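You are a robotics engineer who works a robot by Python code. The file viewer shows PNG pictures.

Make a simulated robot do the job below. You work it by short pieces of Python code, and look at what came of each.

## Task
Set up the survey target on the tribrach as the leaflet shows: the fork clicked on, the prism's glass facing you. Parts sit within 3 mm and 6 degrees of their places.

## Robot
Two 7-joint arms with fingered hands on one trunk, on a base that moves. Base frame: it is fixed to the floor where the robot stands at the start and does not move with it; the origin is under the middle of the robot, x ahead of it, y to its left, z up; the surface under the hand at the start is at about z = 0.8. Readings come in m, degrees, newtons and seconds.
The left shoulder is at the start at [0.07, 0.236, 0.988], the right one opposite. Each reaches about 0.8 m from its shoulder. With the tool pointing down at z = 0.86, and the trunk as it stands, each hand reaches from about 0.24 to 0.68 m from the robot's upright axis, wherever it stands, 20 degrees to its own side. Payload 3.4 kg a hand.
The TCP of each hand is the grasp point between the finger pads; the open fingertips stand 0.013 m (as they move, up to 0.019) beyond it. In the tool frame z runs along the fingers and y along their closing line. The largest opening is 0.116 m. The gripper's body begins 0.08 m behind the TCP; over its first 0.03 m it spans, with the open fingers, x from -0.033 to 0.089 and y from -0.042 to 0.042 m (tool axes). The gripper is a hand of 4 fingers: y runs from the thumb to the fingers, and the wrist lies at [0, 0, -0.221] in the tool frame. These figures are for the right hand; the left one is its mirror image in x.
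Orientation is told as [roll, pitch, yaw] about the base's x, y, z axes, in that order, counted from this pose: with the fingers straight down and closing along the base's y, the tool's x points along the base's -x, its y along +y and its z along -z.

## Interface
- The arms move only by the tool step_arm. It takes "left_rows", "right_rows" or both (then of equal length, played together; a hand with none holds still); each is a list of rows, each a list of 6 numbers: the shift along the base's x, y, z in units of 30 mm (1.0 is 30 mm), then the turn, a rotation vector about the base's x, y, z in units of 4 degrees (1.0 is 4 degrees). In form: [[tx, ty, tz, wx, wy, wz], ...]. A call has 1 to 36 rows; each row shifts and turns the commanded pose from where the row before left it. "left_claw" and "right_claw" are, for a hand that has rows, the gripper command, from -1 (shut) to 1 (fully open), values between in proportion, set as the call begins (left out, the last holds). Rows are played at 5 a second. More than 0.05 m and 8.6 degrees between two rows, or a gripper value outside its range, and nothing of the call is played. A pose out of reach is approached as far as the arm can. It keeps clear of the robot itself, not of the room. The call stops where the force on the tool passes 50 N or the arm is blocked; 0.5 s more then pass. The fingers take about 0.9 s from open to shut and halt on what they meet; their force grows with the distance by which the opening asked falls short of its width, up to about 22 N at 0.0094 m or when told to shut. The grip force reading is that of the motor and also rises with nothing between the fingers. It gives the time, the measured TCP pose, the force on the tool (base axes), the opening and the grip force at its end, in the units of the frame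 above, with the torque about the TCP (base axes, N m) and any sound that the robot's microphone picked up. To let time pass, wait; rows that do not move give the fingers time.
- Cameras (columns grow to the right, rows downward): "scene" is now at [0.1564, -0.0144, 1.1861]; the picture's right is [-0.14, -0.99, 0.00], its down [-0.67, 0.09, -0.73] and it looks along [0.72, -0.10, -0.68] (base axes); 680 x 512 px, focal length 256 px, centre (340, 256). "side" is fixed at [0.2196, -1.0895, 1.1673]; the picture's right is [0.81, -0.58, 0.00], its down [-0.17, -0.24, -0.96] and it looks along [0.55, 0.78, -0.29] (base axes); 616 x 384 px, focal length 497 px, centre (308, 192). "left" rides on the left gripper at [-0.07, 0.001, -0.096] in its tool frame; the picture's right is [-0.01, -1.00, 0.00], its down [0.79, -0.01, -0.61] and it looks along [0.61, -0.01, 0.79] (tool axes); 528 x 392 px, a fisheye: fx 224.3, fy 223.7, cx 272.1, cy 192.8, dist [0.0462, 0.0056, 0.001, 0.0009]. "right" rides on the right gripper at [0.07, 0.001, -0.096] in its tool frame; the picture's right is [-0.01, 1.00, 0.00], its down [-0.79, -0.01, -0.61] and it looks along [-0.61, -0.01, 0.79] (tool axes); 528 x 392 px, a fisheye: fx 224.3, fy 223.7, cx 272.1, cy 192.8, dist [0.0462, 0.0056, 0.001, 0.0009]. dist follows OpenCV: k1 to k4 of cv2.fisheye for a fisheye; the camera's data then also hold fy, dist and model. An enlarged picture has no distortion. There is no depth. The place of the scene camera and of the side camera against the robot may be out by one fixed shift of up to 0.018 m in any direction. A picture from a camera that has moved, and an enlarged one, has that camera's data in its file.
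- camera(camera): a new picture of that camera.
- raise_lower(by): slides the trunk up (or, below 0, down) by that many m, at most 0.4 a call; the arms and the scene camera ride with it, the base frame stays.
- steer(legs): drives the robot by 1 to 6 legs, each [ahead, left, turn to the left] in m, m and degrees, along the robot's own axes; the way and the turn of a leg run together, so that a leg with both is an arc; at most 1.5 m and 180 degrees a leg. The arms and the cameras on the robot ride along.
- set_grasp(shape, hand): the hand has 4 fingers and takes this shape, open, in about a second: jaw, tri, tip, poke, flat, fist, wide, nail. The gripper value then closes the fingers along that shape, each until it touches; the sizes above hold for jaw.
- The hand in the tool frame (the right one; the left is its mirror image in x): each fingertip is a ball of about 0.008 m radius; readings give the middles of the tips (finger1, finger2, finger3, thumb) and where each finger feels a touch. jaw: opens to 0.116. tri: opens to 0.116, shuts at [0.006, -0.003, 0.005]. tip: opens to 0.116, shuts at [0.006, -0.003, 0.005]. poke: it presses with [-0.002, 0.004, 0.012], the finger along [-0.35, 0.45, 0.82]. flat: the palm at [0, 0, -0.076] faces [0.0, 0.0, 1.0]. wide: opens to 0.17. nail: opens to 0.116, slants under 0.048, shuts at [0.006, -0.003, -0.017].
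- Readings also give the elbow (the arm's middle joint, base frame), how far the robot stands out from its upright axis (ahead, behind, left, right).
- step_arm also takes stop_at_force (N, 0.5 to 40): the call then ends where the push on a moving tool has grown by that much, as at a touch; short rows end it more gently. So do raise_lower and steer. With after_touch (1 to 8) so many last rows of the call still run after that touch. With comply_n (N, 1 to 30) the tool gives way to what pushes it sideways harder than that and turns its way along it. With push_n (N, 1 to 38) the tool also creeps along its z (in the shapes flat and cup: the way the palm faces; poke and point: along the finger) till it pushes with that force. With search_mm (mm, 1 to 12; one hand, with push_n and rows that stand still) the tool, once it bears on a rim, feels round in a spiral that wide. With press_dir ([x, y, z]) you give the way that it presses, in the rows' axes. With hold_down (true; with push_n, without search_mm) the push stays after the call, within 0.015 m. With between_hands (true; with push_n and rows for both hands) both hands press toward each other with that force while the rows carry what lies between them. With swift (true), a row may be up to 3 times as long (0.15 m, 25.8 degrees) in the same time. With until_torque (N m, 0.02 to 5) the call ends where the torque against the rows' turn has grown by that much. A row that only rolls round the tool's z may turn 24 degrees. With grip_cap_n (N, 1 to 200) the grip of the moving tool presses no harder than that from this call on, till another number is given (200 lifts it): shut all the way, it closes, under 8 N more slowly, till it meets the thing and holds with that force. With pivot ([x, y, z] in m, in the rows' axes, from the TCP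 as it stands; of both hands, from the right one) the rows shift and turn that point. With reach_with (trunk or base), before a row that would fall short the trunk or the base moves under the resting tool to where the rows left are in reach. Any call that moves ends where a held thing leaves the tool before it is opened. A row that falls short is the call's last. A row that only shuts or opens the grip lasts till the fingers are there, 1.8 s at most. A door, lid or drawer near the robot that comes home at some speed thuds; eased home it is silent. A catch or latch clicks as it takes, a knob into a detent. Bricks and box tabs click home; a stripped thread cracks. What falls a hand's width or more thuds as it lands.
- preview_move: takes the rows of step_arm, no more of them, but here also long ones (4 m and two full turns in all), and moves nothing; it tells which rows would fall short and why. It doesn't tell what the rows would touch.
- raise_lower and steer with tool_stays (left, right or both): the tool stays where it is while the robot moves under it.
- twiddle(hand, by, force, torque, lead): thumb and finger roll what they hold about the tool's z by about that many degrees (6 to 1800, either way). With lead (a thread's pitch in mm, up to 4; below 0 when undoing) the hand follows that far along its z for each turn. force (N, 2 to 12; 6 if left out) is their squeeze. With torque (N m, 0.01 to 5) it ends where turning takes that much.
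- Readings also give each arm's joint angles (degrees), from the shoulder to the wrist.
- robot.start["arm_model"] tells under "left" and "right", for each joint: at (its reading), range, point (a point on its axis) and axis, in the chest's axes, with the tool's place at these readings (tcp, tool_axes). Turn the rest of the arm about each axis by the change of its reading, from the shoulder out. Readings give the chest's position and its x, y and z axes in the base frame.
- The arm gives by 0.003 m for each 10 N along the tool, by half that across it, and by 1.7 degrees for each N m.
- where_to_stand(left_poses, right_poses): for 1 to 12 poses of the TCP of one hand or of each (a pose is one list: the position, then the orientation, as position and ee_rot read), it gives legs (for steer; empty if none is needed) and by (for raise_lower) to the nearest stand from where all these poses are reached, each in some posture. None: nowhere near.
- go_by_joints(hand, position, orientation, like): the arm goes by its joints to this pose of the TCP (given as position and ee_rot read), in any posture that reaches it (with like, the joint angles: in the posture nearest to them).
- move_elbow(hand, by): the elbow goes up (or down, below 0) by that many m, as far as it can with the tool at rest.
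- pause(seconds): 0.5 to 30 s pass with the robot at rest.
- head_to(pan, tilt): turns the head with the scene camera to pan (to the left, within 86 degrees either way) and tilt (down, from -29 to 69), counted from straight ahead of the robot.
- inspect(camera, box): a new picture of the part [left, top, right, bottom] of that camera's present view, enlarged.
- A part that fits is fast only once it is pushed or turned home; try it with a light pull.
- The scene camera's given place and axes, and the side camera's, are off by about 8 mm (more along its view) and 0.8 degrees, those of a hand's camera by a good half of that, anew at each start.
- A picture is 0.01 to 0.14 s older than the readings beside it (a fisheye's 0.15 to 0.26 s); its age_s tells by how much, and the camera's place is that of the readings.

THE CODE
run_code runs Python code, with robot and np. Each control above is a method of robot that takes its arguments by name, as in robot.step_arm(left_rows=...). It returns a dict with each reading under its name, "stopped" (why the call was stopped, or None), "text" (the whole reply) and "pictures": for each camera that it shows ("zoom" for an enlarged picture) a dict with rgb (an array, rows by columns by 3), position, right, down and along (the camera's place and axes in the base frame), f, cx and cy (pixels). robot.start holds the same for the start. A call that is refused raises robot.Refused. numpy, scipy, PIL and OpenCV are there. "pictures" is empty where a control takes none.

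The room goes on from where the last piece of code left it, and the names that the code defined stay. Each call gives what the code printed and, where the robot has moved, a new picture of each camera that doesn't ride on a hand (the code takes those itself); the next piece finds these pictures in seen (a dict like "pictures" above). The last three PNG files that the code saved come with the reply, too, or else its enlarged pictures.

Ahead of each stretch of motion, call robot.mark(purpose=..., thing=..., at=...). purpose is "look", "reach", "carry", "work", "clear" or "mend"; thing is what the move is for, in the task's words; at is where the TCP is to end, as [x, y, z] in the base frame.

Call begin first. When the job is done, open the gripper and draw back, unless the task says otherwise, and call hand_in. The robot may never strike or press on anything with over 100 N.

Request:
begin()

```text
The code runs in /workdir/runs/start0.
time_s: 0.0
left_position: [0.4646, 0.196, 1.1436]
left_ee_rot: [0.0, 0.0, 0.0]
left_wrist_force: [0.4, 0.1, -1.0]
left_torque: [0.0, 0.01, 0.02]
left_opening: 0.1161
left_gripper_force: 0.1
left_shape: jaw
left_fingertips: [[-0.0195, 0.0664, 0.0055], [0.02, 0.0657, 0.0047], [0.0188, -0.066, 0.0052], [-0.0194, -0.0668, 0.0053]]
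left_joint angles: [151.8, 16.0, -132.3, 50.9, -34.6, 115.1, -65.3]
left_elbow: [0.2148, 0.2923, 1.2166]
right_position: [0.5043, -0.1543, 1.0555]
right_ee_rot: [0.0, 0.1, 0.0]
right_wrist_force: [-0.4, -0.2, -0.1]
right_torque: [0.0, -0.01, 0.0]
right_opening: 0.1162
right_gripper_force: 0.1
right_shape: jaw
right_fingertips: [[0.0193, 0.0664, 0.0045], [-0.0184, 0.0663, 0.0052], [-0.0197, -0.0656, 0.0041], [0.0187, -0.0659, 0.0053]]
right_joint angles: [125.2, 23.4, -92.2, 61.5, -65.9, 115.2, 132.9]
right_elbow: [0.2852, -0.3183, 1.1404]
trunk travel left (down, up): [-0.495, 0.445]
robot x, y, heading: [-0.0024, 0.0006, 0.0]
stands out: [0.56, 0.263, 0.367, 0.384]
chest position: [0.0047, -0.0007, 0.9882]
chest axes: [[1.0, 0.0, -0.0029], [0.0, 1.0, 0.0], [0.0029, 0.0, 1.0]]
head pan, tilt: [-8.0, 42.8]
at 0 s; pictures: scene, side
```

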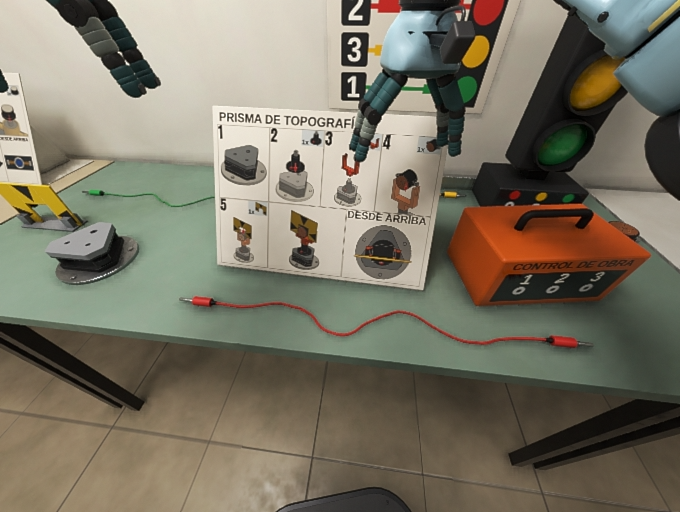

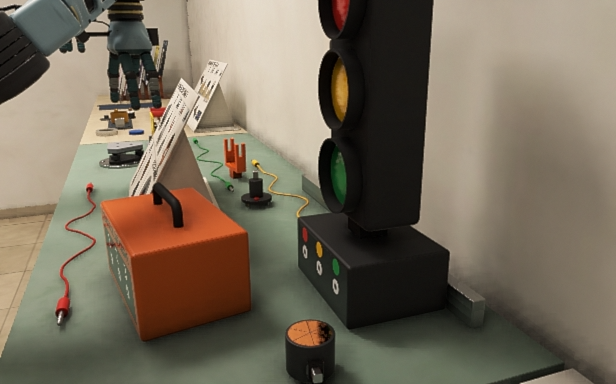

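```python
from PIL import Image
import json
print(robot.start.keys())
def save(p,name):
    Image.fromarray(p['rgb']).save(name)
r=robot.inspect(camera='scene',box=[205,100,445,300]); save(r['pictures']['zoom'],'a.png')
print({k:v for k,v in r['pictures']['zoom'].items() if k!='rgb'}, r['pictures']['zoom']['rgb'].shape)
r=robot.inspect(camera='scene',box=[0,160,160,300]); save(r['pictures']['zoom'],'b.png')
r=robot.inspect(camera='side',box=[80,90,300,230]); save(r['pictures']['zoom'],'c.png')
print(robot.start['arm_model'])
```

```text
dict_keys(['stopped', 'text', 'time_s', 'left_position', 'left_ee_rot', 'left_wrist_force', 'left_torque', 'left_opening', 'left_gripper_force', 'left_shape', 'left_fingertips', 'left_joint angles', 'left_elbow', 'right_position', 'right_ee_rot', 'right_wrist_force', 'right_torque', 'right_opening', 'right_gripper_force', 'right_shape', 'right_fingertips', 'right_joint angles', 'right_elbow', 'trunk travel left (down, up)', 'robot x, y, heading', 'stands out', 'chest position', 'chest axes', 'head pan, tilt', 'pictures', 'arm_model'])
{'position': array([ 0.1564, -0.0144,  1.1861]), 'right': array([-1.390e-01, -9.903e-01,  4.000e-04]), 'down': array([-0.6749,  0.0944, -0.7318]), 'along': array([ 0.7247, -0.102 , -0.6815]), 'f': 654.0, 'cx': 378.4, 'cy': 399.4, 'age_s': 0.092} (512, 680, 3)
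{'left': {'at': [151.79, 15.97, -132.31, 50.92, -34.58, 115.1, -65.27], 'range': [[-66.0, 170.0], [-23.0, 147.0], [-147.0, 147.0], [2.0, 144.0], [-164.0, 164.0], [-115.0, 115.0], [-172.0, 172.0]], 'point': [[0.0672, 0.1692, 0.0003], [0.0672, 0.2361, 0.0003], [0.1043, 0.2587, 0.0699], [0.2106, 0.291, 0.2284], [0.2879, 0.2732, 0.2914], [0.4572, 0.1951, 0.3799], [0.4575, 0.1951, 0.3249]], 'axis': [[0.0, -1.0, 0.0], [-0.8825, 0.0, 0.4702], [-0.4521, -0.2752, -0.8485], [0.5655, 0.6472, -0.5112], [-0.8204, 0.3784, -0.4286], [0.418, 0.9084, 0.0018], [-0.0052, 0.0004, 1.0]], 'slides': [False, False, False, False, False, False, False], 'tcp': [0.4583, 0.195, 0.1584], 'tool_axes': [[-1.0, -0.0004, -0.0052], [-0.0004, 1.0, -0.0004], [0.0052, -0.0004, -1.0]]}, 'right': {'at': [125.19, 23.44, -92.16, 61.47, -65.93, 115.18, 132.87], 'range': [[-66.0, 170.0], [-23.0, 147.0], [-147.0, 147.0], [2.0, 144.0], [-164.0, 164.0], [-115.0, 115.0], [-172.0, 172.0]], 'point': [[0.0672, -0.1692, 0.0003], [0.0672, -0.2361, 0.0003], [0.1286, -0.2687, 0.0438], [0.2817, -0.3186, 0.1512], [0.3601, -0.2814, 0.2035], [0.4966, -0.1544, 0.2919], [0.4968, -0.1544, 0.2369]], 'axis': [[0.0, -1.0, 0.0], [0.5786, 0.0, -0.8156], [0.7483, -0.3978, 0.5309], [-0.566, 0.0345, 0.8237], [0.6614, 0.6155, 0.4287], [-0.6802, 0.733, -0.0031], [0.0046, 0.0001, -1.0]], 'slides': [False, False, False, False, False, False, False], 'tcp': [0.4976, -0.1543, 0.0705], 'tool_axes': [[-1.0, 0.0001, -0.0046], [0.0001, 1.0, 0.0001], [0.0046, 0.0001, -1.0]]}}
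at 0 s; pictures: a.png, b.png, c.png
```

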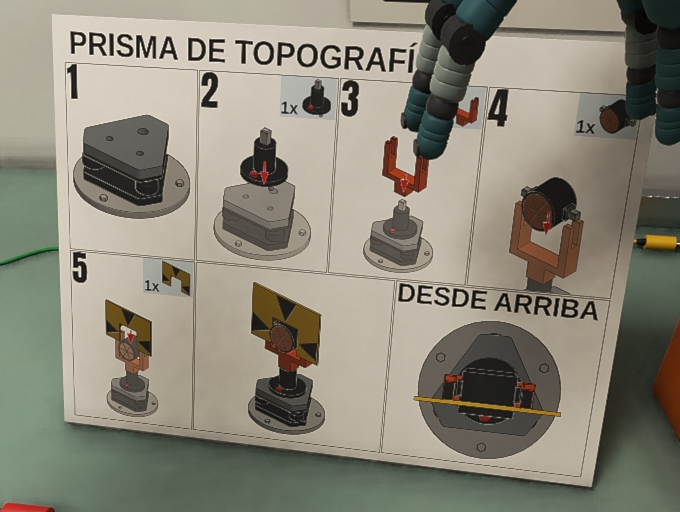

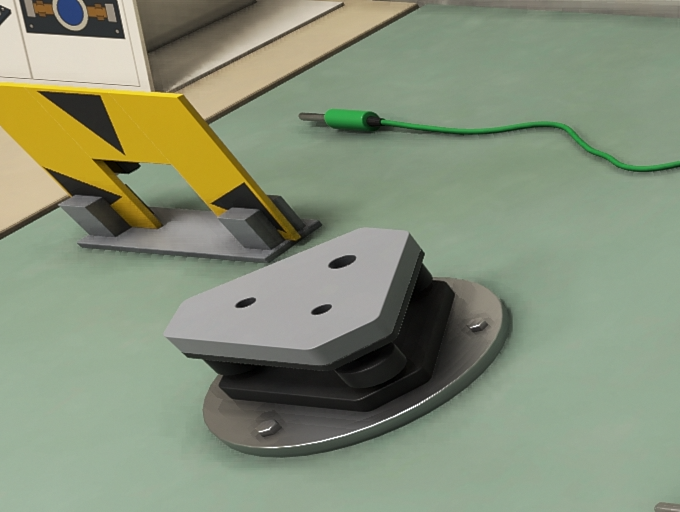

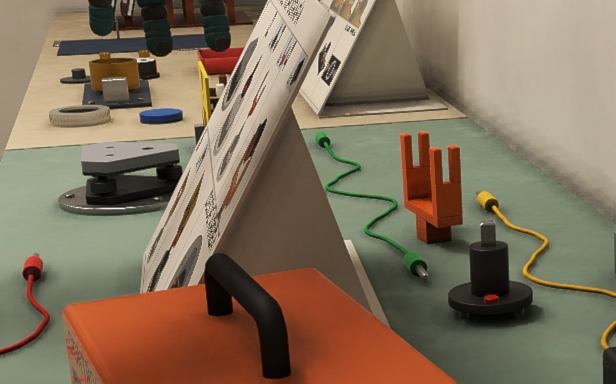

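```python
def zoom(cam,box,name):
    r=robot.inspect(camera=cam,box=box); p=r['pictures']['zoom']; save(p,name); return p
z1=zoom('scene',[262,122,352,212],'a.png')
z2=zoom('scene',[320,125,440,215],'b.png')
z3=zoom('scene',[335,200,440,290],'c.png')
```

```text
at 0 s; pictures: a.png, b.png, c.png
```

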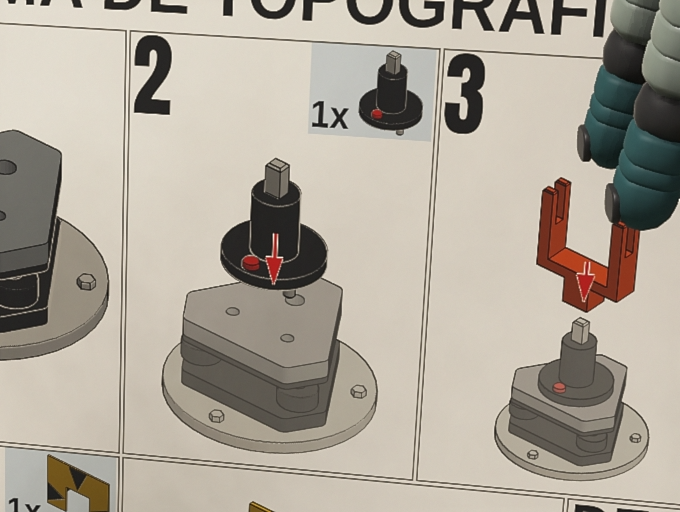

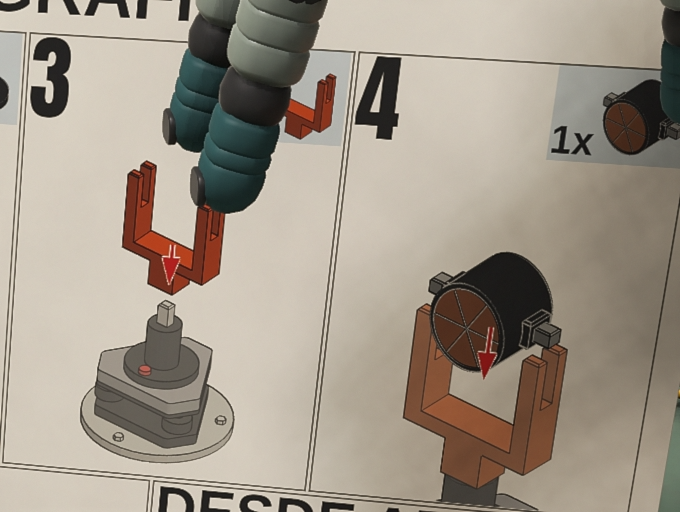

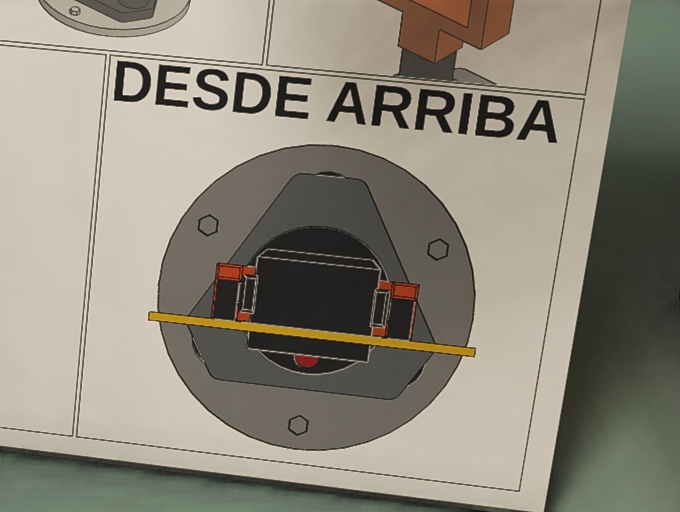

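```python
z1=zoom('scene',[212,195,342,285],'a.png')
z2=zoom('side',[260,304,360,384],'b.png')
z3=zoom('side',[200,130,300,215],'c.png')
```

```text
at 0 s; pictures: a.png, b.png, c.png
```

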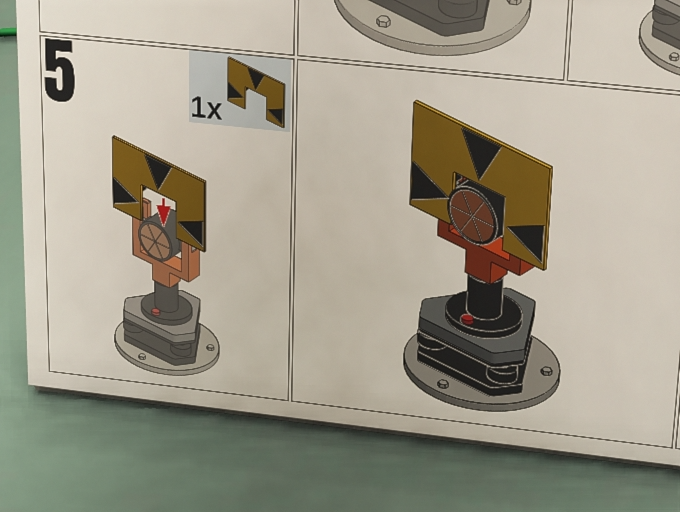

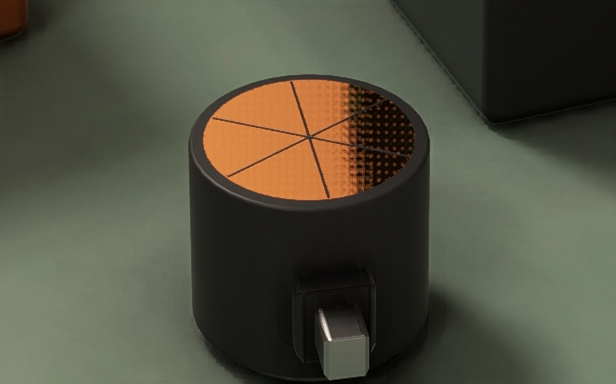

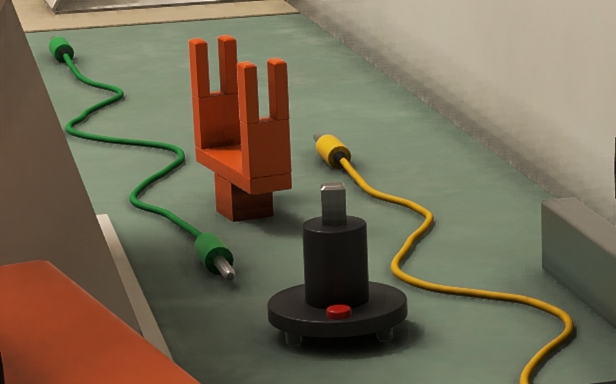

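```python
import cv2
from scipy.spatial.transform import Rotation as Rot
np.set_printoptions(precision=4,suppress=True)
def ray(p,u,v):
    if p.get('model') and 'fish' in str(p.get('model')):
        K=np.array([[p['f'],0,p['cx']],[0,p.get('fy',p['f']),p['cy']],[0,0,1.]])
        x,y=cv2.fisheye.undistortPoints(np.array([[[u,v]]],float),K,np.array(p['dist'],float))[0,0]
    else:
        x=(u-p['cx'])/p['f']; y=(v-p['cy'])/p.get('fy',p['f'])
    d=x*np.array(p['right'])+y*np.array(p['down'])+np.array(p['along'])
    return np.array(p['position']),d/np.linalg.norm(d)
def onz(p,u,v,z):
    o,d=ray(p,u,v); return o+d*(z-o[2])/d[2]
def tri(*obs):
    A=np.zeros((3,3));b=np.zeros(3);rs=[]
    for p,u,v in obs:
        o,d=ray(p,u,v);M=np.eye(3)-np.outer(d,d);A+=M;b+=M@o;rs.append((o,M))
    X=np.linalg.solve(A,b); return X,[float(np.round(np.linalg.norm(M@(X-o)),4)) for o,M in rs]
def proj(p,X):
    X=np.atleast_2d(X)-np.array(p['position'])
    c=np.stack([X@np.array(p['right']),X@np.array(p['down']),X@np.array(p['along'])],1)
    if p.get('model') and 'fish' in str(p.get('model')):
        K=np.array([[p['f'],0,p['cx']],[0,p.get('fy',p['f']),p['cy']],[0,0,1.]])
        return cv2.fisheye.projectPoints(c[None],np.zeros(3),np.zeros(3),K,np.array(p['dist'],float))[0][0]
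    return np.stack([p['cx']+p['f']*c[:,0]/c[:,2],p['cy']+p.get('fy',p['f'])*c[:,1]/c[:,2]],1)
S0=robot.start['pictures']['scene'];D0=robot.start['pictures']['side']
print('red plug R tip',tri((S0,592,345),(D0,58,325)))
print('red plug L',tri((S0,203,301),(D0,90,187)))
print('green plug L',tri((S0,95,192),(D0,195,141)))
print('prism top',tri((S0,626,228),(D0,310,332)))
print('yellow plug',tri((S0,450,194),(D0,255,163)))
for n,u,v in [('carrier',256,205),('fork',240,178),('prism',310,384),('tribrach',121,163)]:
    print(n,onz(D0,u,v,0.8))
for n,u,v in [('trib',97,260),('plate stand',52,222),('edge',0,322),('edge',680,402),('leaf bl',218,265),('leaf br',424,291),('back',200,168)]:
    print(n,onz(S0,u,v,0.8))
for c in ['left','right']:
    r=robot.camera(camera=c); p=r['pictures'][c]; save(p,c+'.png'); print({k:v for k,v in p.items() if k!='rgb'})
```

```text
red plug R tip (array([ 0.2906, -0.4324,  0.8104]), [0.0068, 0.0068])
red plug L (array([0.4653, 0.1883, 0.8169]), [0.0008, 0.0008])
green plug L (array([0.9172, 0.5964, 0.8153]), [0.0013, 0.0013])
prism top (array([ 0.5095, -0.6894,  0.8517]), [0.0033, 0.0033])
yellow plug (array([ 0.633 , -0.3232,  0.9295]), [0.0283, 0.0283])
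carrier [ 0.7546 -0.1304  0.8   ]
fork [0.8353 0.0998 0.8   ]
prism [ 0.4919 -0.711   0.8   ]
tribrach [0.617  0.4692 0.8   ]
trib [0.6277 0.4541 0.8   ]
plate stand [0.7979 0.6472 0.8   ]
edge [0.4823 0.5353 0.8   ]
edge [ 0.2105 -0.4942  0.8   ]
leaf bl [0.5752 0.1898 0.8   ]
leaf br [ 0.4461 -0.2192  0.8   ]
back [1.0849 0.3523 0.8   ]
{'position': array([0.5354, 0.1957, 1.2405]), 'right': array([ 0.0105, -1.    ,  0.0011]), 'down': array([-0.7937, -0.0077,  0.6082]), 'along': array([-0.6081, -0.0072, -0.7938]), 'f': 224.3, 'cx': 272.1, 'cy': 192.8, 'fy': 223.7, 'dist': array([0.0462, 0.0056, 0.001 , 0.0009]), 'model': 'fisheye', 'age_s': 0.197}
{'position': array([ 0.4357, -0.1538,  1.1514]), 'right': array([ 0.0085,  1.    , -0.0006]), 'down': array([ 0.7956, -0.0064,  0.6058]), 'along': array([ 0.6057, -0.0056, -0.7957]), 'f': 224.3, 'cx': 272.1, 'cy': 192.8, 'fy': 223.7, 'dist': array([0.0462, 0.0056, 0.001 , 0.0009]), 'model': 'fisheye', 'age_s': 0.239}
at 0 s; pictures: left.png, right.png
```

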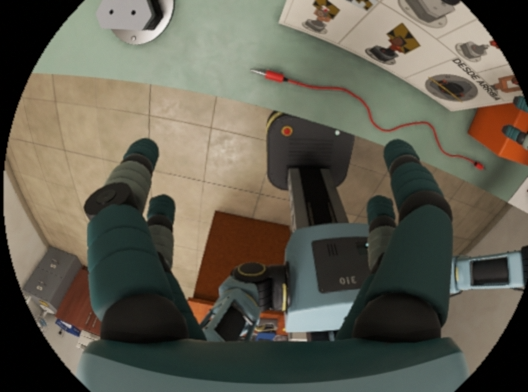

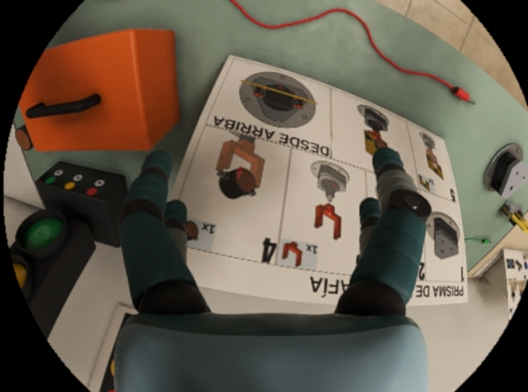

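```python
AM=robot.start['arm_model']
R0=np.array([[-1,0,0],[0,1,0],[0,0,-1.]])
def rpy2R(e): return Rot.from_euler('xyz',e,degrees=True).as_matrix()@R0
def R2rpy(R): return Rot.from_matrix(R@R0.T).as_euler('xyz',degrees=True)
def fk(h,q):
    m=AM[h];R=np.eye(3);t=np.zeros(3);pts=[];axs=[]
    for i in range(7):
        a=np.array(m['axis'][i]);a=a/np.linalg.norm(a);p=np.array(m['point'][i])
        pts.append(R@p+t);axs.append(R@a)
        Ri=Rot.from_rotvec(a*np.radians(q[i]-m['at'][i])).as_matrix()
        t=R@(p-Ri@p)+t;R=R@Ri
    return R@np.array(m['tcp'])+t,R@np.array(m['tool_axes']).T,np.array(pts),np.array(axs)
for h in ['left','right']:
    p,R,pts,_=fk(h,AM[h]['at']);print(h,np.linalg.norm(pts[3]-pts[1]),np.linalg.norm(pts[5]-pts[3]),np.linalg.norm(p-pts[5]))
print('leaflet top L',tri((S0,213,106),(D0,196,95)))
print('leaflet top R',tri((S0,441,116),(D0,182,78)))
zs=zoom('side',[120,60,280,220],'a.png')
print({k:v for k,v in zs.items() if k!='rgb'})
zt=zoom('scene',[35,205,150,295],'b.png')
zp=zoom('scene',[0,170,100,245],'c.png')
print(robot.start['text'])
```

```text
left 0.2749675980911206 0.3048944407495814 0.2215027539332186
right 0.27493146418698605 0.30486085350533276 0.22140228092772665
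leaflet top L (array([0.7476, 0.1524, 1.044 ]), [0.0165, 0.0165])
leaflet top R (array([ 0.5581, -0.2238,  1.09  ]), [0.0118, 0.0118])
{'position': array([ 0.2196, -1.0895,  1.1673]), 'right': array([ 0.8146, -0.58  ,  0.    ]), 'down': array([-0.1705, -0.2395, -0.9558]), 'along': array([ 0.5544,  0.7786, -0.294 ]), 'f': 1192.2, 'cx': 567.2, 'cy': 316.8, 'age_s': 0.107}
time_s: 0.0
left_position: [0.4646, 0.196, 1.1436]
left_ee_rot: [0.0, 0.0, 0.0]
left_wrist_force: [0.4, 0.1, -1.0]
left_torque: [0.0, 0.01, 0.02]
left_opening: 0.1161
left_gripper_force: 0.1
left_shape: jaw
left_fingertips: [[-0.0195, 0.0664, 0.0055], [0.02, 0.0657, 0.0047], [0.0188, -0.066, 0.0052], [-0.0194, -0.0668, 0.0053]]
left_joint angles: [151.8, 16.0, -132.3, 50.9, -34.6, 115.1, -65.3]
left_elbow: [0.2148, 0.2923, 1.2166]
right_position: [0.5043, -0.1543, 1.0555]
right_ee_rot: [0.0, 0.1, 0.0]
right_wrist_force: [-0.4, -0.2, -0.1]
right_torque: [0.0, -0.01, 0.0]
right_opening: 0.1162
right_gripper_force: 0.1
right_shape: jaw
right_fingertips: [[0.0193, 0.0664, 0.0045], [-0.0184, 0.0663, 0.0052], [-0.0197, -0.0656, 0.0041], [0.0187, -0.0659, 0.0053]]
right_joint angles: [125.2, 23.4, -92.2, 61.5, -65.9, 115.2, 132.9]
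right_elbow: [0.2852, -0.3183, 1.1404]
trunk travel left (down, up): [-0.495, 0.445]
robot x, y, heading: [-0.0024, 0.0006, 0.0]
stands out: [0.56, 0.263, 0.367, 0.384]
chest position: [0.0047, -0.0007, 0.9882]
chest axes: [[1.0, 0.0, -0.0029], [0.0, 1.0, 0.0], [0.0029, 0.0, 1.0]]
head pan, tilt: [-8.0, 42.8]
at 0 s; pictures: a.png, b.png, c.png
```

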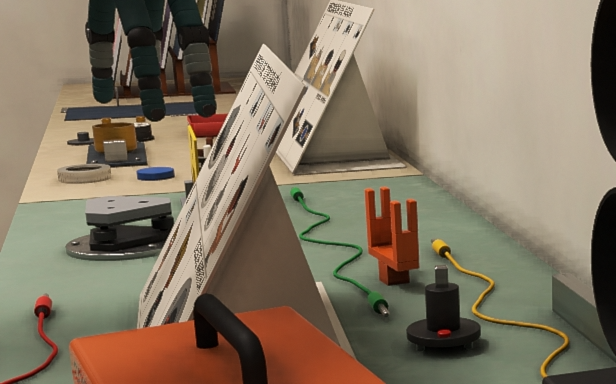

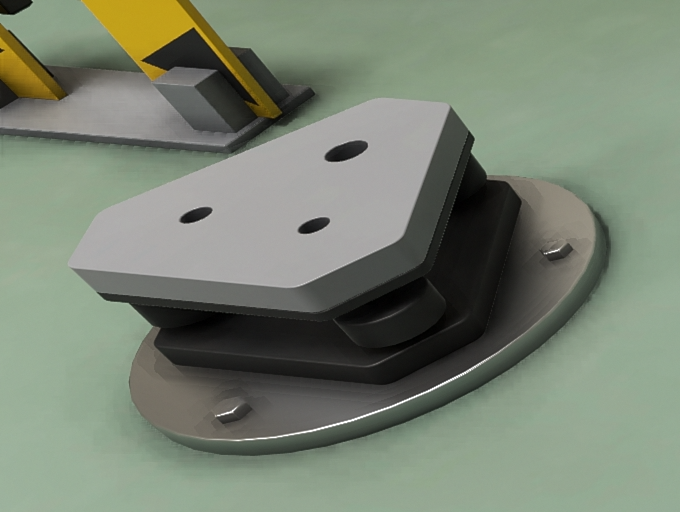

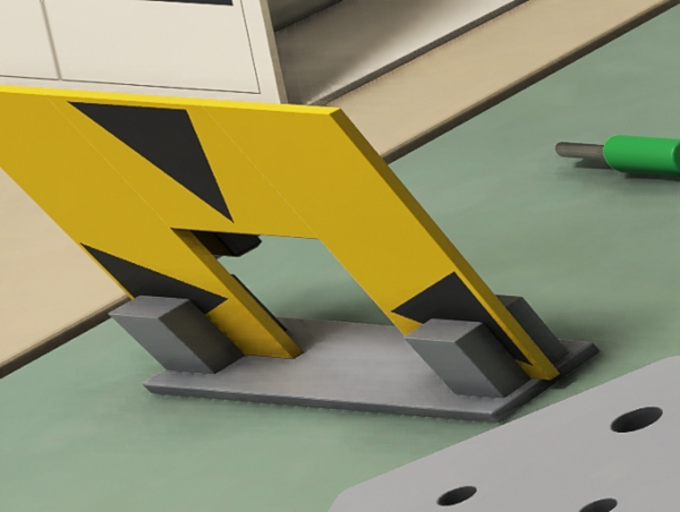

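```python
print('leaflet top L',tri((S0,213,106),(zs,305,85)))
print('leaflet top R',tri((S0,441,116),(zs,263,44)))
print('leaflet bot R',onz(S0,424,291,0.81),onz(S0,218,265,0.81))
print('trib top',tri((zt,285,195),(zs,130,203)))
for z in [0.80,0.81]:
    print(z,'carrier',onz(zs,443,346,z),'fork',onz(zs,394,281,z),'stand back',onz(zs,320,282,z))
    e1=onz(S0,0,322,z);e2=onz(S0,680,402,z);d=e1-e2;print(e1,e2,np.degrees(np.arctan2(-d[0],d[1])))
    e1=onz(D0,0,345,z);e2=onz(D0,78,150,z);d=e2-e1;print(e1,e2,np.degrees(np.arctan2(-d[0],d[1])))
for u,v in [(195,215),(314,225),(346,151)]: print(onz(zt,u,v,0.855))
L0=robot.camera(camera='left')['pictures']['left']
zl=zoom('left',[90,0,190,75],'a.png')
zb=zoom('left',[240,90,400,210],'b.png')
print({k:v for k,v in zl.items() if k!='rgb'})
```

```text
leaflet top L (array([0.7561, 0.1549, 1.0422]), [0.0165, 0.0165])
leaflet top R (array([ 0.557 , -0.2233,  1.0898]), [0.0114, 0.0114])
leaflet bot R [ 0.4386 -0.2139  0.81  ] [0.5643 0.1845 0.81  ]
trib top (array([0.6307, 0.4482, 0.858 ]), [0.0023, 0.0023])
0.8 carrier [ 0.7581 -0.1254  0.8   ] fork [0.8304 0.1151 0.8   ] stand back [0.7586 0.1609 0.8   ]
[0.4823 0.5353 0.8   ] [ 0.2105 -0.4942  0.8   ] -14.789801315746884
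[ 0.2176 -0.425   0.8   ] [0.5498 0.7494 0.8   ] -15.794443501442395
0.81 carrier [ 0.7434 -0.1516  0.81  ] fork [0.8138 0.0823 0.81  ] stand back [0.7439 0.1268 0.81  ]
[0.4739 0.5211 0.81  ] [ 0.2091 -0.4818  0.81  ] -14.78980131574688
[ 0.2177 -0.4431  0.81  ] [0.5408 0.6993 0.81  ] -15.794443501442395
[0.6232 0.4746 0.855 ]
[0.6114 0.4298 0.855 ]
[0.6561 0.4425 0.855 ]
{'position': array([0.5354, 0.1957, 1.2405]), 'right': array([ 0.0105, -1.    ,  0.0011]), 'down': array([-0.7937, -0.0077,  0.6082]), 'along': array([-0.6081, -0.0072, -0.7938]), 'f': 551.1, 'cx': 756.8, 'cy': 830.4, 'age_s': 0.197}
at 0 s; pictures: a.png, b.png
```

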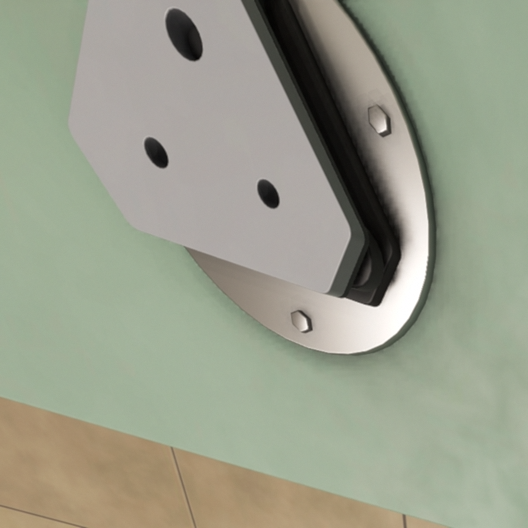

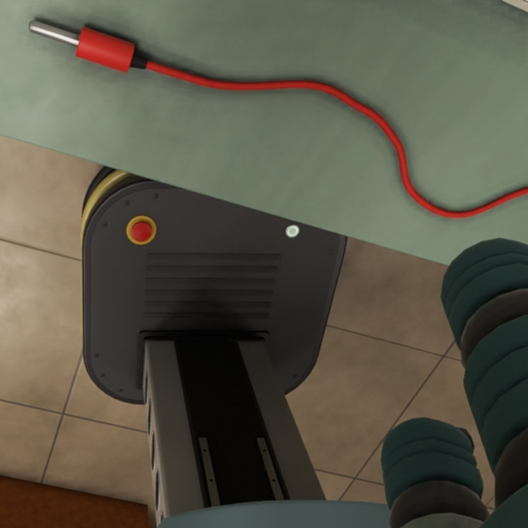

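```python
for a,b in [((346,151),(184,35)),((195,215),(156,152)),((314,225),(268,193))]:
    print(tri((zt,*a),(zl,*b)), onz(zl,*b,0.855))
TH=-15.3
U=np.array([np.cos(np.radians(TH)),np.sin(np.radians(TH)),0]);V=np.array([-U[1],U[0],0]);Z=np.array([0,0,1.])
def uv(p): return np.array([p@U,p@V,p[2]])
def xy(u,v,z): return u*U+v*V+z*Z
def onplane(p,u,v,n,c):
    o,d=ray(p,u,v); return o+d*(c-o@n)/(d@n)
bl=onz(S0,218,265,0.805);br=onz(S0,424,291,0.805);print(uv(bl),uv(br))
e=(bl-br)/np.linalg.norm(bl-br)
print('topL',uv(onplane(S0,213,106,e,bl@e)),uv(onplane(zs,305,85,e,bl@e)))
print('topR',uv(onplane(S0,441,116,e,br@e)),uv(onplane(zs,263,44,e,br@e)))
print('carrier',uv(onz(zs,443,346,0.805)),'fork',uv(onz(zs,394,281,0.805)),'trib',uv(np.array([0.63,0.449,0.855])),'prism',uv(np.array([ 0.5095,-0.6894,0.8517])))
print('edge',uv(onz(S0,0,322,0.805)),uv(onz(S0,680,402,0.805)))
print('column front',onz(zb,143,338,0.2),onz(zb,272,338,0.2),'base',onz(zb,85,230,0.2),onz(zb,345,240,0.2),onz(S0,345,489,0.2))
print('col front x by z',[onz(zb,165,505,z) for z in (0.7,0.8,0.85)])
def ik(h,p,R,q0,chest,chR=np.eye(3),it=200):
    pl=chR.T@(np.array(p)-chest);Rl=chR.T@R;q=np.array(q0,float);rg=np.array(AM[h]['range'])
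    for _ in range(it):
        t,Rt,pts,ax=fk(h,q);e=np.r_[pl-t,0.3*Rot.from_matrix(Rl@Rt.T).as_rotvec()]
        if np.linalg.norm(e)<1e-4:break
        J=np.vstack([np.cross(ax,t-pts).T,0.3*ax.T]);act=np.ones(7,bool)
        for k in range(3):
            Ja=J*act;dq=np.degrees(Ja.T@np.linalg.solve(Ja@Ja.T+1e-4*np.eye(6),e))
            dq*=min(1,8/max(abs(dq).max(),1e-9));bad=((q+dq<rg[:,0])|(q+dq>rg[:,1]))&act
            if not bad.any():break
            act&=~bad
        q=np.clip(q+dq,rg[:,0],rg[:,1])
    t,Rt,pts,ax=fk(h,q)
    return q,np.linalg.norm(e),(chR@pts.T).T+chest
chR=Rot.from_euler('z',TH,degrees=True).as_matrix()
for (u,v,z) in [(0.18,0.38,1.29),(0.2,0.38,1.29),(0.2,0.38,1.22),(0.22,0.40,1.25)]:
    print('stand',u,v,z)
    for n,P,yaw in [('car',xy(0.765,0.07,0.845),135),('fork',xy(0.775,0.32,0.835),75),('trib',xy(0.49,0.6,0.89),75),('over',xy(0.765,0.07,1.15),135)]:
        q,e,pts=ik('right',P,rpy2R([0,0,yaw]),[100,30,-60,60,-40,80,30],xy(u,v,z),chR)
        print(' ',n,q.round(0),round(e,4),'elbow',uv(pts[3]),'wrist',uv(pts[5]))
```

```text
(array([0.6556, 0.4386, 0.8553]), [0.0027, 0.0027]) [0.6567 0.4361 0.855 ]
(array([0.6237, 0.4718, 0.8544]), [0.0027, 0.0027]) [0.6247 0.4685 0.855 ]
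(array([0.6117, 0.427 , 0.8548]), [0.0025, 0.0025]) [0.6127 0.4244 0.855 ]
[0.5001 0.3309 0.805 ] [ 0.4839 -0.0922  0.805 ]
topL [0.6499 0.3251 1.0683] [0.6821 0.3239 1.0286]
topR [ 0.7454 -0.1022  1.0416] [ 0.5959 -0.0965  1.1029]
carrier [0.7607 0.0645 0.805 ] fork [0.7669 0.3121 0.805 ] trib [0.4892 0.5993 0.855 ] prism [ 0.6734 -0.5305  0.8517]
edge [0.3218 0.6356 0.805 ] [ 0.3311 -0.4153  0.805 ]
column front [-0.0887  0.102   0.2   ] [-0.0863 -0.1423  0.2   ] base [0.1218 0.2114 0.2   ] [ 0.1086 -0.2327  0.2   ] [ 0.2343 -0.0402  0.2   ]
col front x by z [array([-0.0219,  0.1079,  0.7   ]), array([0.0812, 0.1241, 0.8   ]), array([0.1328, 0.1322, 0.85  ])]
stand 0.18 0.38 1.29
  car [ 67.  25. -91.  34. -93.  67. -51.] 0.0001 elbow [0.486  0.0538 1.1881] wrist [0.7651 0.07   1.0664]
  fork [  67.   -9. -104.   15.  -87.   65.   26.] 0.0213 elbow [0.4903 0.2143 1.1828] wrist [0.7522 0.3119 1.0612]
  trib [  58.  -22.  -95.   63. -120.   82.   88.] 0.0252 elbow [0.4516 0.2725 1.1589] wrist [0.4888 0.5712 1.1104]
  over [ 98.  39. -89.  60. -87.  99. -40.] 0.0 elbow [ 0.474  -0.0076  1.3247] wrist [0.7651 0.07   1.3714]
stand 0.2 0.38 1.29
  car [ 66.  33. -91.  48. -96.  66. -44.] 0.0001 elbow [0.4916 0.0196 1.1914] wrist [0.765  0.07   1.0664]
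  fork [  66.  -14. -103.    6.  -86.   66.   22.] 0.0059 elbow [0.5004 0.238  1.1792] wrist [0.7686 0.3176 1.0579]
  trib [  53.  -19.  -92.   68. -127.   86.   91.] 0.0336 elbow [0.4647 0.2617 1.1395] wrist [0.4936 0.5635 1.1081]
  over [ 97.  44. -87.  68. -88. 100. -36.] 0.0 elbow [ 0.4808 -0.0268  1.3194] wrist [0.7651 0.07   1.3714]
stand 0.2 0.38 1.22
  car [ 73.  40. -91.  61. -96.  74. -39.] 0.0 elbow [ 0.4846 -0.0109  1.1542] wrist [0.7651 0.07   1.0664]
  fork [  77.    2. -104.   40.  -87.   71.   39.] 0.0 elbow [0.5333 0.1618 1.1536] wrist [0.7751 0.32   1.0564]
  trib [  59.  -23.  -86.   71. -122.   94.   92.] 0.0171 elbow [0.4754 0.2768 1.0995] wrist [0.4925 0.581  1.1105]
  over [ 114.   40. -103.   61.  -75.  101.  -39.] 0.0 elbow [ 0.4779 -0.0097  1.3074] wrist [0.7651 0.07   1.3714]
stand 0.22 0.4 1.25
  car [ 69.  44. -90.  64. -97.  70. -39.] 0.0 elbow [ 0.4894 -0.0053  1.1725] wrist [0.7651 0.07   1.0664]
  fork [  75.    9. -105.   50.  -91.   68.   43.] 0.0 elbow [0.5506 0.1497 1.1728] wrist [0.7751 0.32   1.0564]
  trib [  64.  -23.  -97.   72. -114.   87.   97.] 0.0 elbow [0.5017 0.2968 1.1411] wrist [0.4901 0.6    1.1114]
  over [106.  49. -93.  72. -83. 102. -37.] 0.0 elbow [ 0.4823 -0.0221  1.3047] wrist [0.7651 0.07   1.3714]
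at 0 s; pictures: none, as the robot has not moved
```

```python
import time
def up(p,name,k=2):
    im=Image.fromarray(p['rgb']); im.resize((im.width*k,im.height*k),Image.LANCZOS).save(name)
zf=zoom('side',[195,125,297,189],'a.png'); up(zf,'a.png')
zc=zoom('side',[205,155,307,219],'b.png'); up(zc,'b.png')
zpr=zoom('side',[255,316,365,384],'c.png'); up(zpr,'c.png')
for z in (zf,zc,zpr): print(z['f'],z['cx'],z['cy'],z['rgb'].shape)
```

```text
2980.6 680.0 402.0 (384, 616, 3)
2980.6 620.0 222.0 (384, 616, 3)
2781.9 296.8 -691.2 (384, 616, 3)
at 0 s; pictures: a.png, b.png, c.png
```

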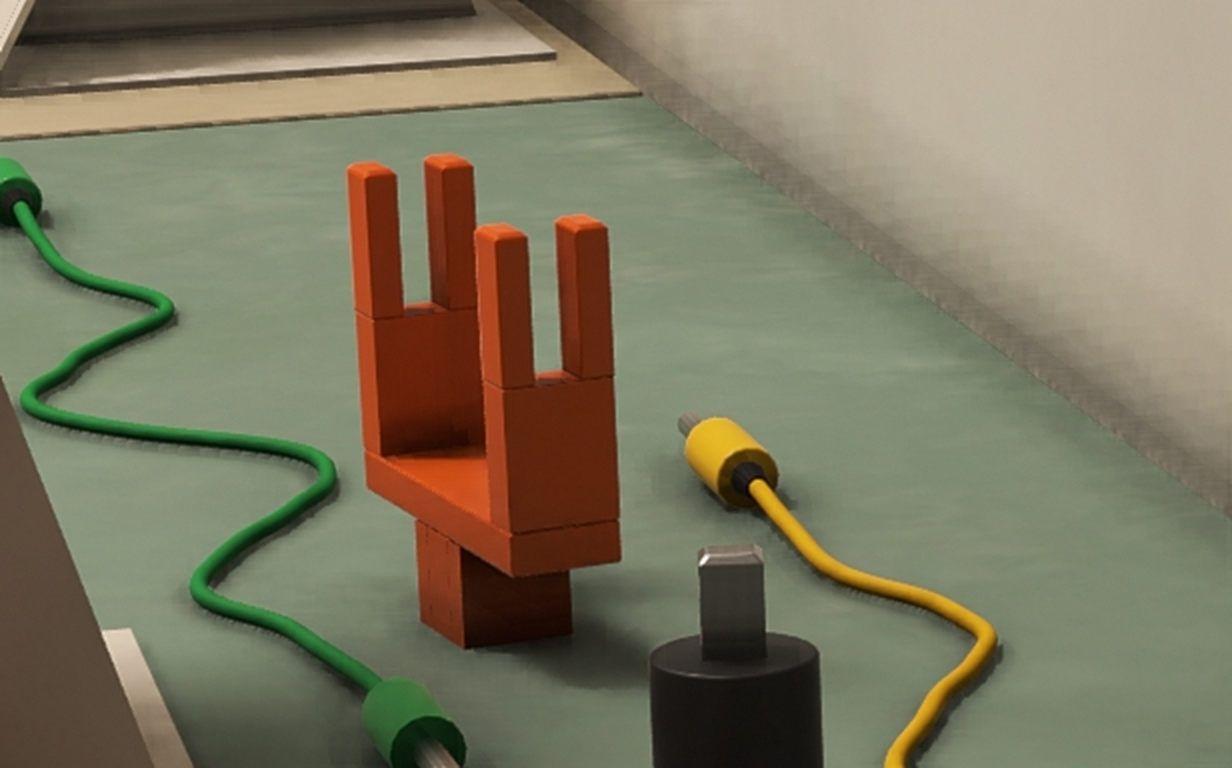

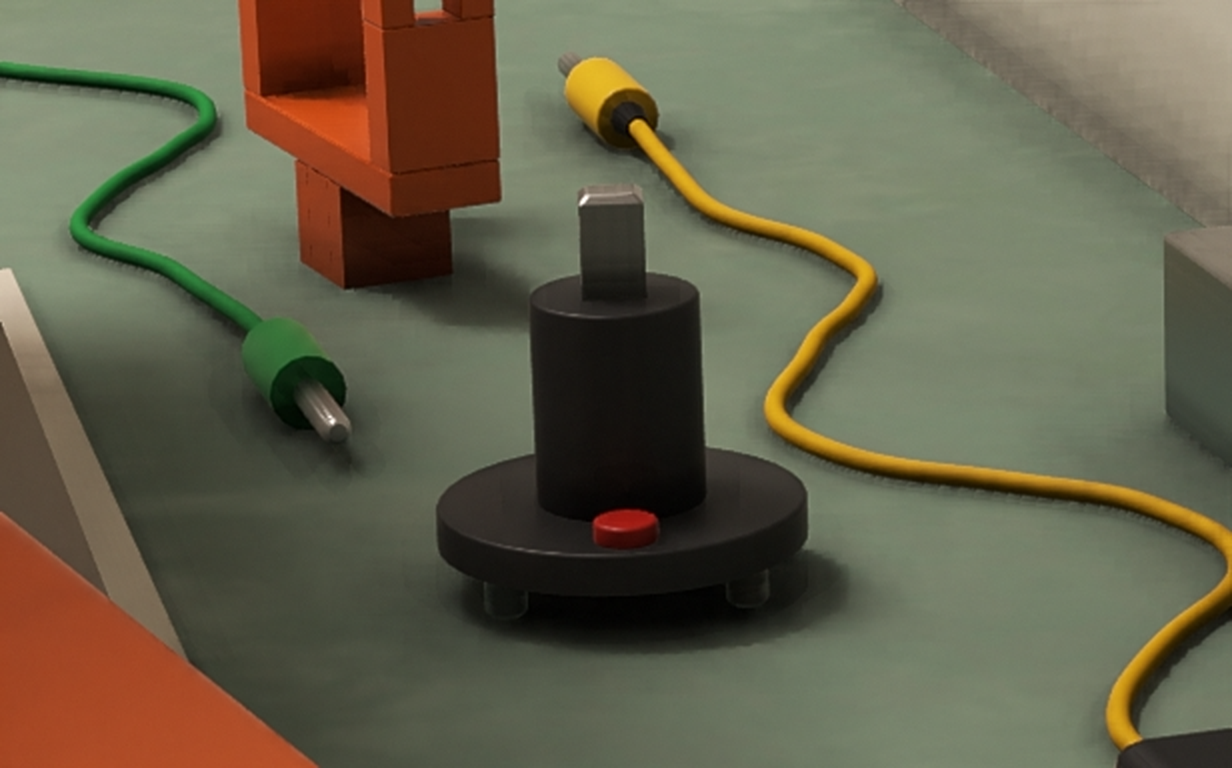

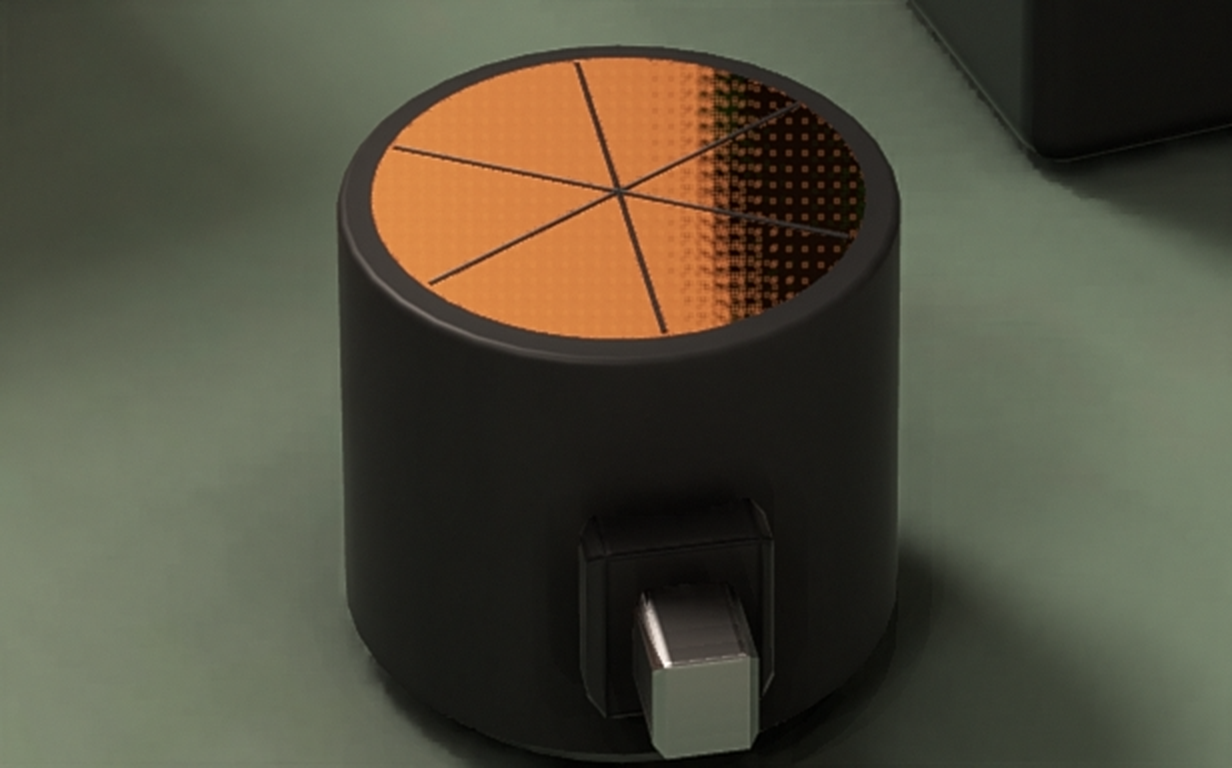

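```python
from scipy.optimize import least_squares
def rz(a): return Rot.from_euler('z',a,degrees=True).as_matrix()
ZT=0.803
def forkpts(x):
    X,Y,yaw,W,Dh,T,S,h1,h2,h3,h4=x
    # local x: depth (away), local y: left
    P=[(-Dh,-W,h1),(Dh,-W,h1),(-Dh,-W,h2),(Dh,-W,h2),(-Dh,-W,h3),(Dh,-W,h3),(-Dh,-W,h4),(Dh,-W,h4),(-Dh,W,h1),(-Dh,W,h2),(-Dh,W-T,h2),(-Dh,W,h3),(-Dh,W-T,h3),(-S,-S,0),(S,-S,0),(-S,S,0),(-Dh,-W+T,h3)]
    return np.array(P)@rz(yaw).T+[X,Y,ZT]
ob=np.array([(512,576),(621,559),(510,534),(619,519),(502,390),(613,375),(495,236),(608,223),(367,487),(365,453),(383,455),(356,313),(374,319),(467,647),(572,633),(421,621),(483,382)])/2
s=least_squares(lambda x:(proj(zf,forkpts(x))-ob).ravel(),[0.82,0.1,-5,0.045,0.014,0.012,0.013,0.022,0.032,0.065,0.1]);print('fork',s.x,np.abs(s.fun).max(),uv(np.array([*s.x[:2],0])))
FK0=s.x
# carrier
pa=onz(zc,506/2,610/2,ZT);pb=onz(zc,748/2,598/2,ZT);print('pegs',pa,pb,np.linalg.norm(pa-pb))
def carpts(x):
    X,Y,yaw,hd,hs,ht,rd,rp=x
    P=[(0,0,ht),(0,0,hs),(0,0,hd),(-rd,0,hd+0.004),(-rp/2,rp*.866,0),(-rp/2,-rp*.866,0)]
    return np.array(P)@rz(yaw).T+[X,Y,ZT]
ob=np.array([(610,190),(615,295),(622,501),(625,521),(506,610),(748,598)])/2
s=least_squares(lambda x:(proj(zc,carpts(x))-ob).ravel(),[0.75,-0.13,60,0.02,0.06,0.08,0.025,0.027]);print('carrier',s.x,np.abs(s.fun).max(),uv(np.array([*s.x[:2],0])))
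CR0=s.x
d=(np.array([*s.x[:2],0.84])-zc['position'])@zc['along'];k=d/zc['f']/2
print('stem dia',170*k,'disc dia',371*k,'spigot',65*k,'peg',44*k,'disc th',41*k/0.955)
for zt_ in (0.85,0.855):
    c=onz(zpr,619/2,191/2,zt_);a=onz(zpr,577/2,62/2,zt_);b=onz(zpr,665/2,332/2,zt_);dd=b-a
    d=(c-zpr['position'])@zpr['along'];k=d/zpr['f']/2
    print('prism',c,np.degrees(np.arctan2(dd[1],dd[0])),'dia',563*k,'bottom front',onplane(zpr,622/2,762/2,np.array([0.587,0.81,0]),c@np.array([0.587,0.81,0])-563*k/2))
    e=dd/np.linalg.norm(dd);n=np.cross(Z,e)
    print(' trunnion end',(onplane(zpr,705/2,708/2,n,c@n)-c)@np.array([e,n,Z]).T, 'w',108*k*0.92)
```

```text
fork [ 0.825   0.1036 -6.0429  0.0451  0.0132  0.0104  0.0131  0.0246  0.0339
  0.0666  0.101 ] 1.9654260964997547 [0.7684 0.3177 0.    ]
pegs [ 0.7302 -0.1312  0.803 ] [ 0.7715 -0.1518  0.803 ] 0.04612225150319185
carrier [ 0.7568 -0.1296 62.5237  0.0164  0.0576  0.0783  0.0251  0.0266] 0.6474083414536267 [0.7642 0.0747 0.    ]
stem dia 0.03255031317463006 disc dia 0.07103627169286914 spigot 0.012445707978535022 peg 0.008424786939316016 disc th 0.00822028235392567
prism [ 0.5063 -0.6913  0.85  ] -115.27345567605367 dia 0.05689955200859057 bottom front [ 0.49   -0.7146  0.8039]
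 trunnion end [ 0.0453 -0.     -0.0274] w 0.010041810812741667
prism [ 0.5018 -0.6975  0.855 ] -115.27345567605371 dia 0.05600293127098278 bottom front [ 0.4857 -0.7205  0.8096]
 trunnion end [ 0.0446  0.     -0.027 ] w 0.00988357238203348
at 0 s; pictures: none, as the robot has not moved
```

```python
a=tri((S0,213,106),(zs,263,44));b=tri((S0,441,116),(zs,305,85));print(uv(a[0]),a[1],uv(b[0]),b[1])
for n,s_,d_ in [('box top front right',(650,254),(133,258)),('box top back right',(581,205),(249,231)),('box top front left',(486,257),(101,203)),('box bottom front right',(597,299),(139,343)),('light base top front right',(588,193),(352,267)),('light base top front left',(500,195),(297,217)),('green',(561,145),(341,180))]:
    t=tri((S0,*s_),(D0,*d_));print(n,uv(t[0]),t[1])
print('wall',uv(onz(S0,150,162,0.803)),uv(onz(D0,540,325,0.803)),uv(onz(D0,250,135,0.803)))
print('rail',uv(onz(D0,472,327,0.803)),uv(onz(D0,303,193,0.803)))
print('light base',uv(onz(D0,349,329,0.803)),uv(onz(D0,447,306,0.803)),uv(onz(D0,299,272,0.803)))
z=zoom('scene',[460,0,680,260],'a.png')
z=zoom('scene',[340,0,490,170],'b.png')
z=zoom('side',[80,0,180,115],'c.png')
```

```text
[0.6404 0.3193 1.0718] [0.0013, 0.0013] [ 0.6266 -0.0762  1.0707] [0.0, 0.0]
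box top front right [ 0.4949 -0.4062  0.9198] [0.0058, 0.0058]
box top back right [ 0.6396 -0.3809  0.9212] [0.0003, 0.0003]
box top front left [ 0.4536 -0.1563  0.9186] [0.0084, 0.0084]
box bottom front right [ 0.494  -0.4066  0.8048] [0.0092, 0.0092]
light base top front right [ 0.7509 -0.4712  0.8911] [0.0011, 0.0011]
light base top front left [ 0.74   -0.2771  0.8867] [0.0065, 0.0065]
green [ 0.7771 -0.3749  0.9814] [0.0043, 0.0043]
wall [0.9718 0.8283 0.803 ] [ 0.99  -0.554  0.803] [0.9565 0.9224 0.803 ]
rail [ 0.9017 -0.5268  0.803 ] [0.8928 0.1153 0.803 ]
light base [ 0.7468 -0.475   0.803 ] [ 0.9029 -0.4695  0.803 ] [ 0.74   -0.2942  0.803 ]
at 0 s; pictures: a.png, b.png, c.png
```

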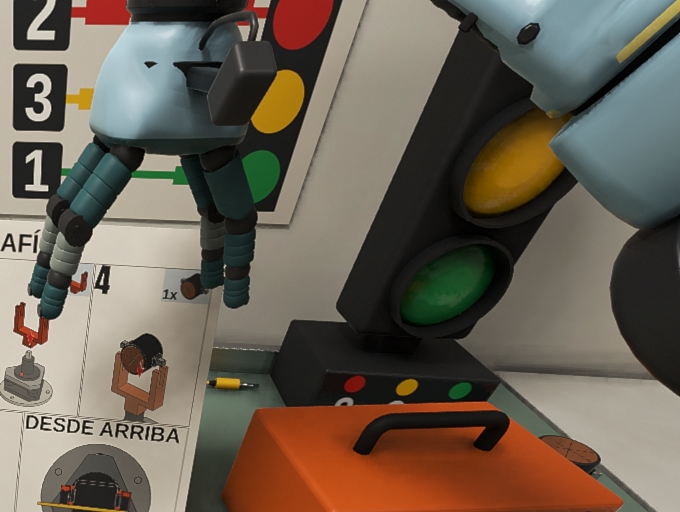

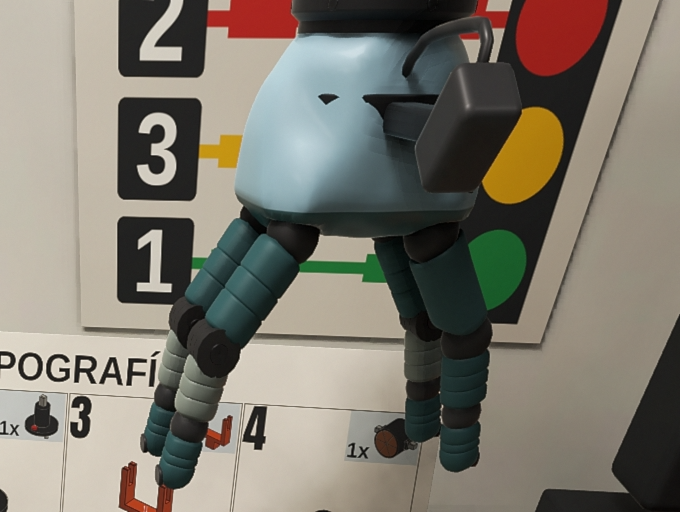

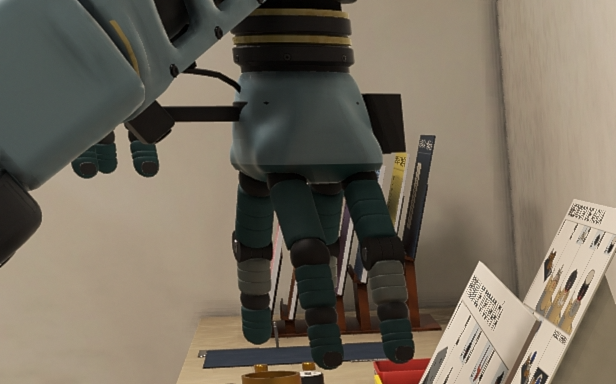

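```python
ST={}
def upd(r,show=True):
    ST.update({k:v for k,v in r.items() if k not in('pictures',)})
    if show:
        print('stopped:',r['stopped'],'t',r.get('time_s'))
        for h in ('left','right'):
            if h+'_position' in r: print(h,r[h+'_position'],'uv',uv(np.array(r[h+'_position'])),r[h+'_ee_rot'],'F',r[h+'_wrist_force'],'T',r[h+'_torque'],'open',r[h+'_opening'],r[h+'_gripper_force'],'q',r[h+'_joint angles'],'elb',uv(np.array(r[h+'_elbow'])))
        b=r['robot x, y, heading'];print('base',b,uv(np.array([b[0],b[1],0]))[:2],'chest',r['chest position'])
        for l in r['text'].split('\n'):
            if not l.startswith(('left_','right_','time_s','trunk travel','robot x','stands out','chest','head pan')) or 'touch' in l: print('  >',l)
    return r
upd(robot.start,False)
def leg(u,v,head):
    b=ST['robot x, y, heading'];d=xy(u,v,0)-np.array([b[0],b[1],0]);t=head-b[2]
    k=np.sinc(np.radians(t)/2/np.pi);l=rz(-(b[2]+t/2))@d/k
    return [float(l[0]),float(l[1]),float(t)]
robot.mark(purpose='reach',thing='prism',at=[0.506,-0.691,0.845])
r=upd(robot.raise_lower(by=0.35))
l=leg(0.25,-0.2,TH);print(l)
r=upd(robot.steer(legs=[l]))
```

```text
stopped: None t 4.7
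left [0.4657, 0.1953, 1.4939] uv [0.3977 0.3113 1.4939] [0.0, 0.1, 0.0] F [-0.3, -0.5, 0.1] T [0.0, 0.0, -0.01] open 0.1161 0.1 q [151.7, 15.7, -132.4, 50.2, -34.5, 115.6, -65.6] elb [0.1312 0.3357 1.5625]
right [0.5036, -0.1538, 1.4043] uv [ 0.5263 -0.0155  1.4043] [0.0, 0.2, 0.0] F [-0.7, 0.3, -0.1] T [0.01, -0.02, 0.02] open 0.1162 0.1 q [125.3, 23.2, -92.0, 61.1, -65.9, 115.5, 132.8] elb [ 0.3584 -0.2322  1.4854]
base [-0.0024, 0.0006, 0.0] [-0.0025 -0.0001] chest [0.0047, 0.0008, 1.3361]
[0.22427494485760938, -0.23246553014020518, -15.3]
stopped: None t 7.7
left [0.6932, -0.1892, 1.4944] uv [0.7186 0.0004 1.4944] [-0.1, 0.0, -15.1] F [-0.4, -0.5, -0.1] T [-0.03, 0.01, 0.05] open 0.1161 0.1 q [151.8, 15.6, -132.4, 50.0, -34.5, 115.7, -65.6] elb [0.468  0.0941 1.5641]
right [0.6391, -0.5382, 1.4054] uv [ 0.7585 -0.3505  1.4054] [0.0, 0.1, -15.1] F [0.3, 0.2, -0.3] T [-0.01, -0.01, 0.0] open 0.1162 0.0 q [125.4, 23.2, -92.0, 60.9, -65.9, 115.6, 132.7] elb [ 0.5401 -0.5127  1.4873]
base [0.1919, -0.2559, -15.1] [ 0.2526 -0.1962] chest [0.1969, -0.2582, 1.3366]
at 8 s; pictures: scene, side
```

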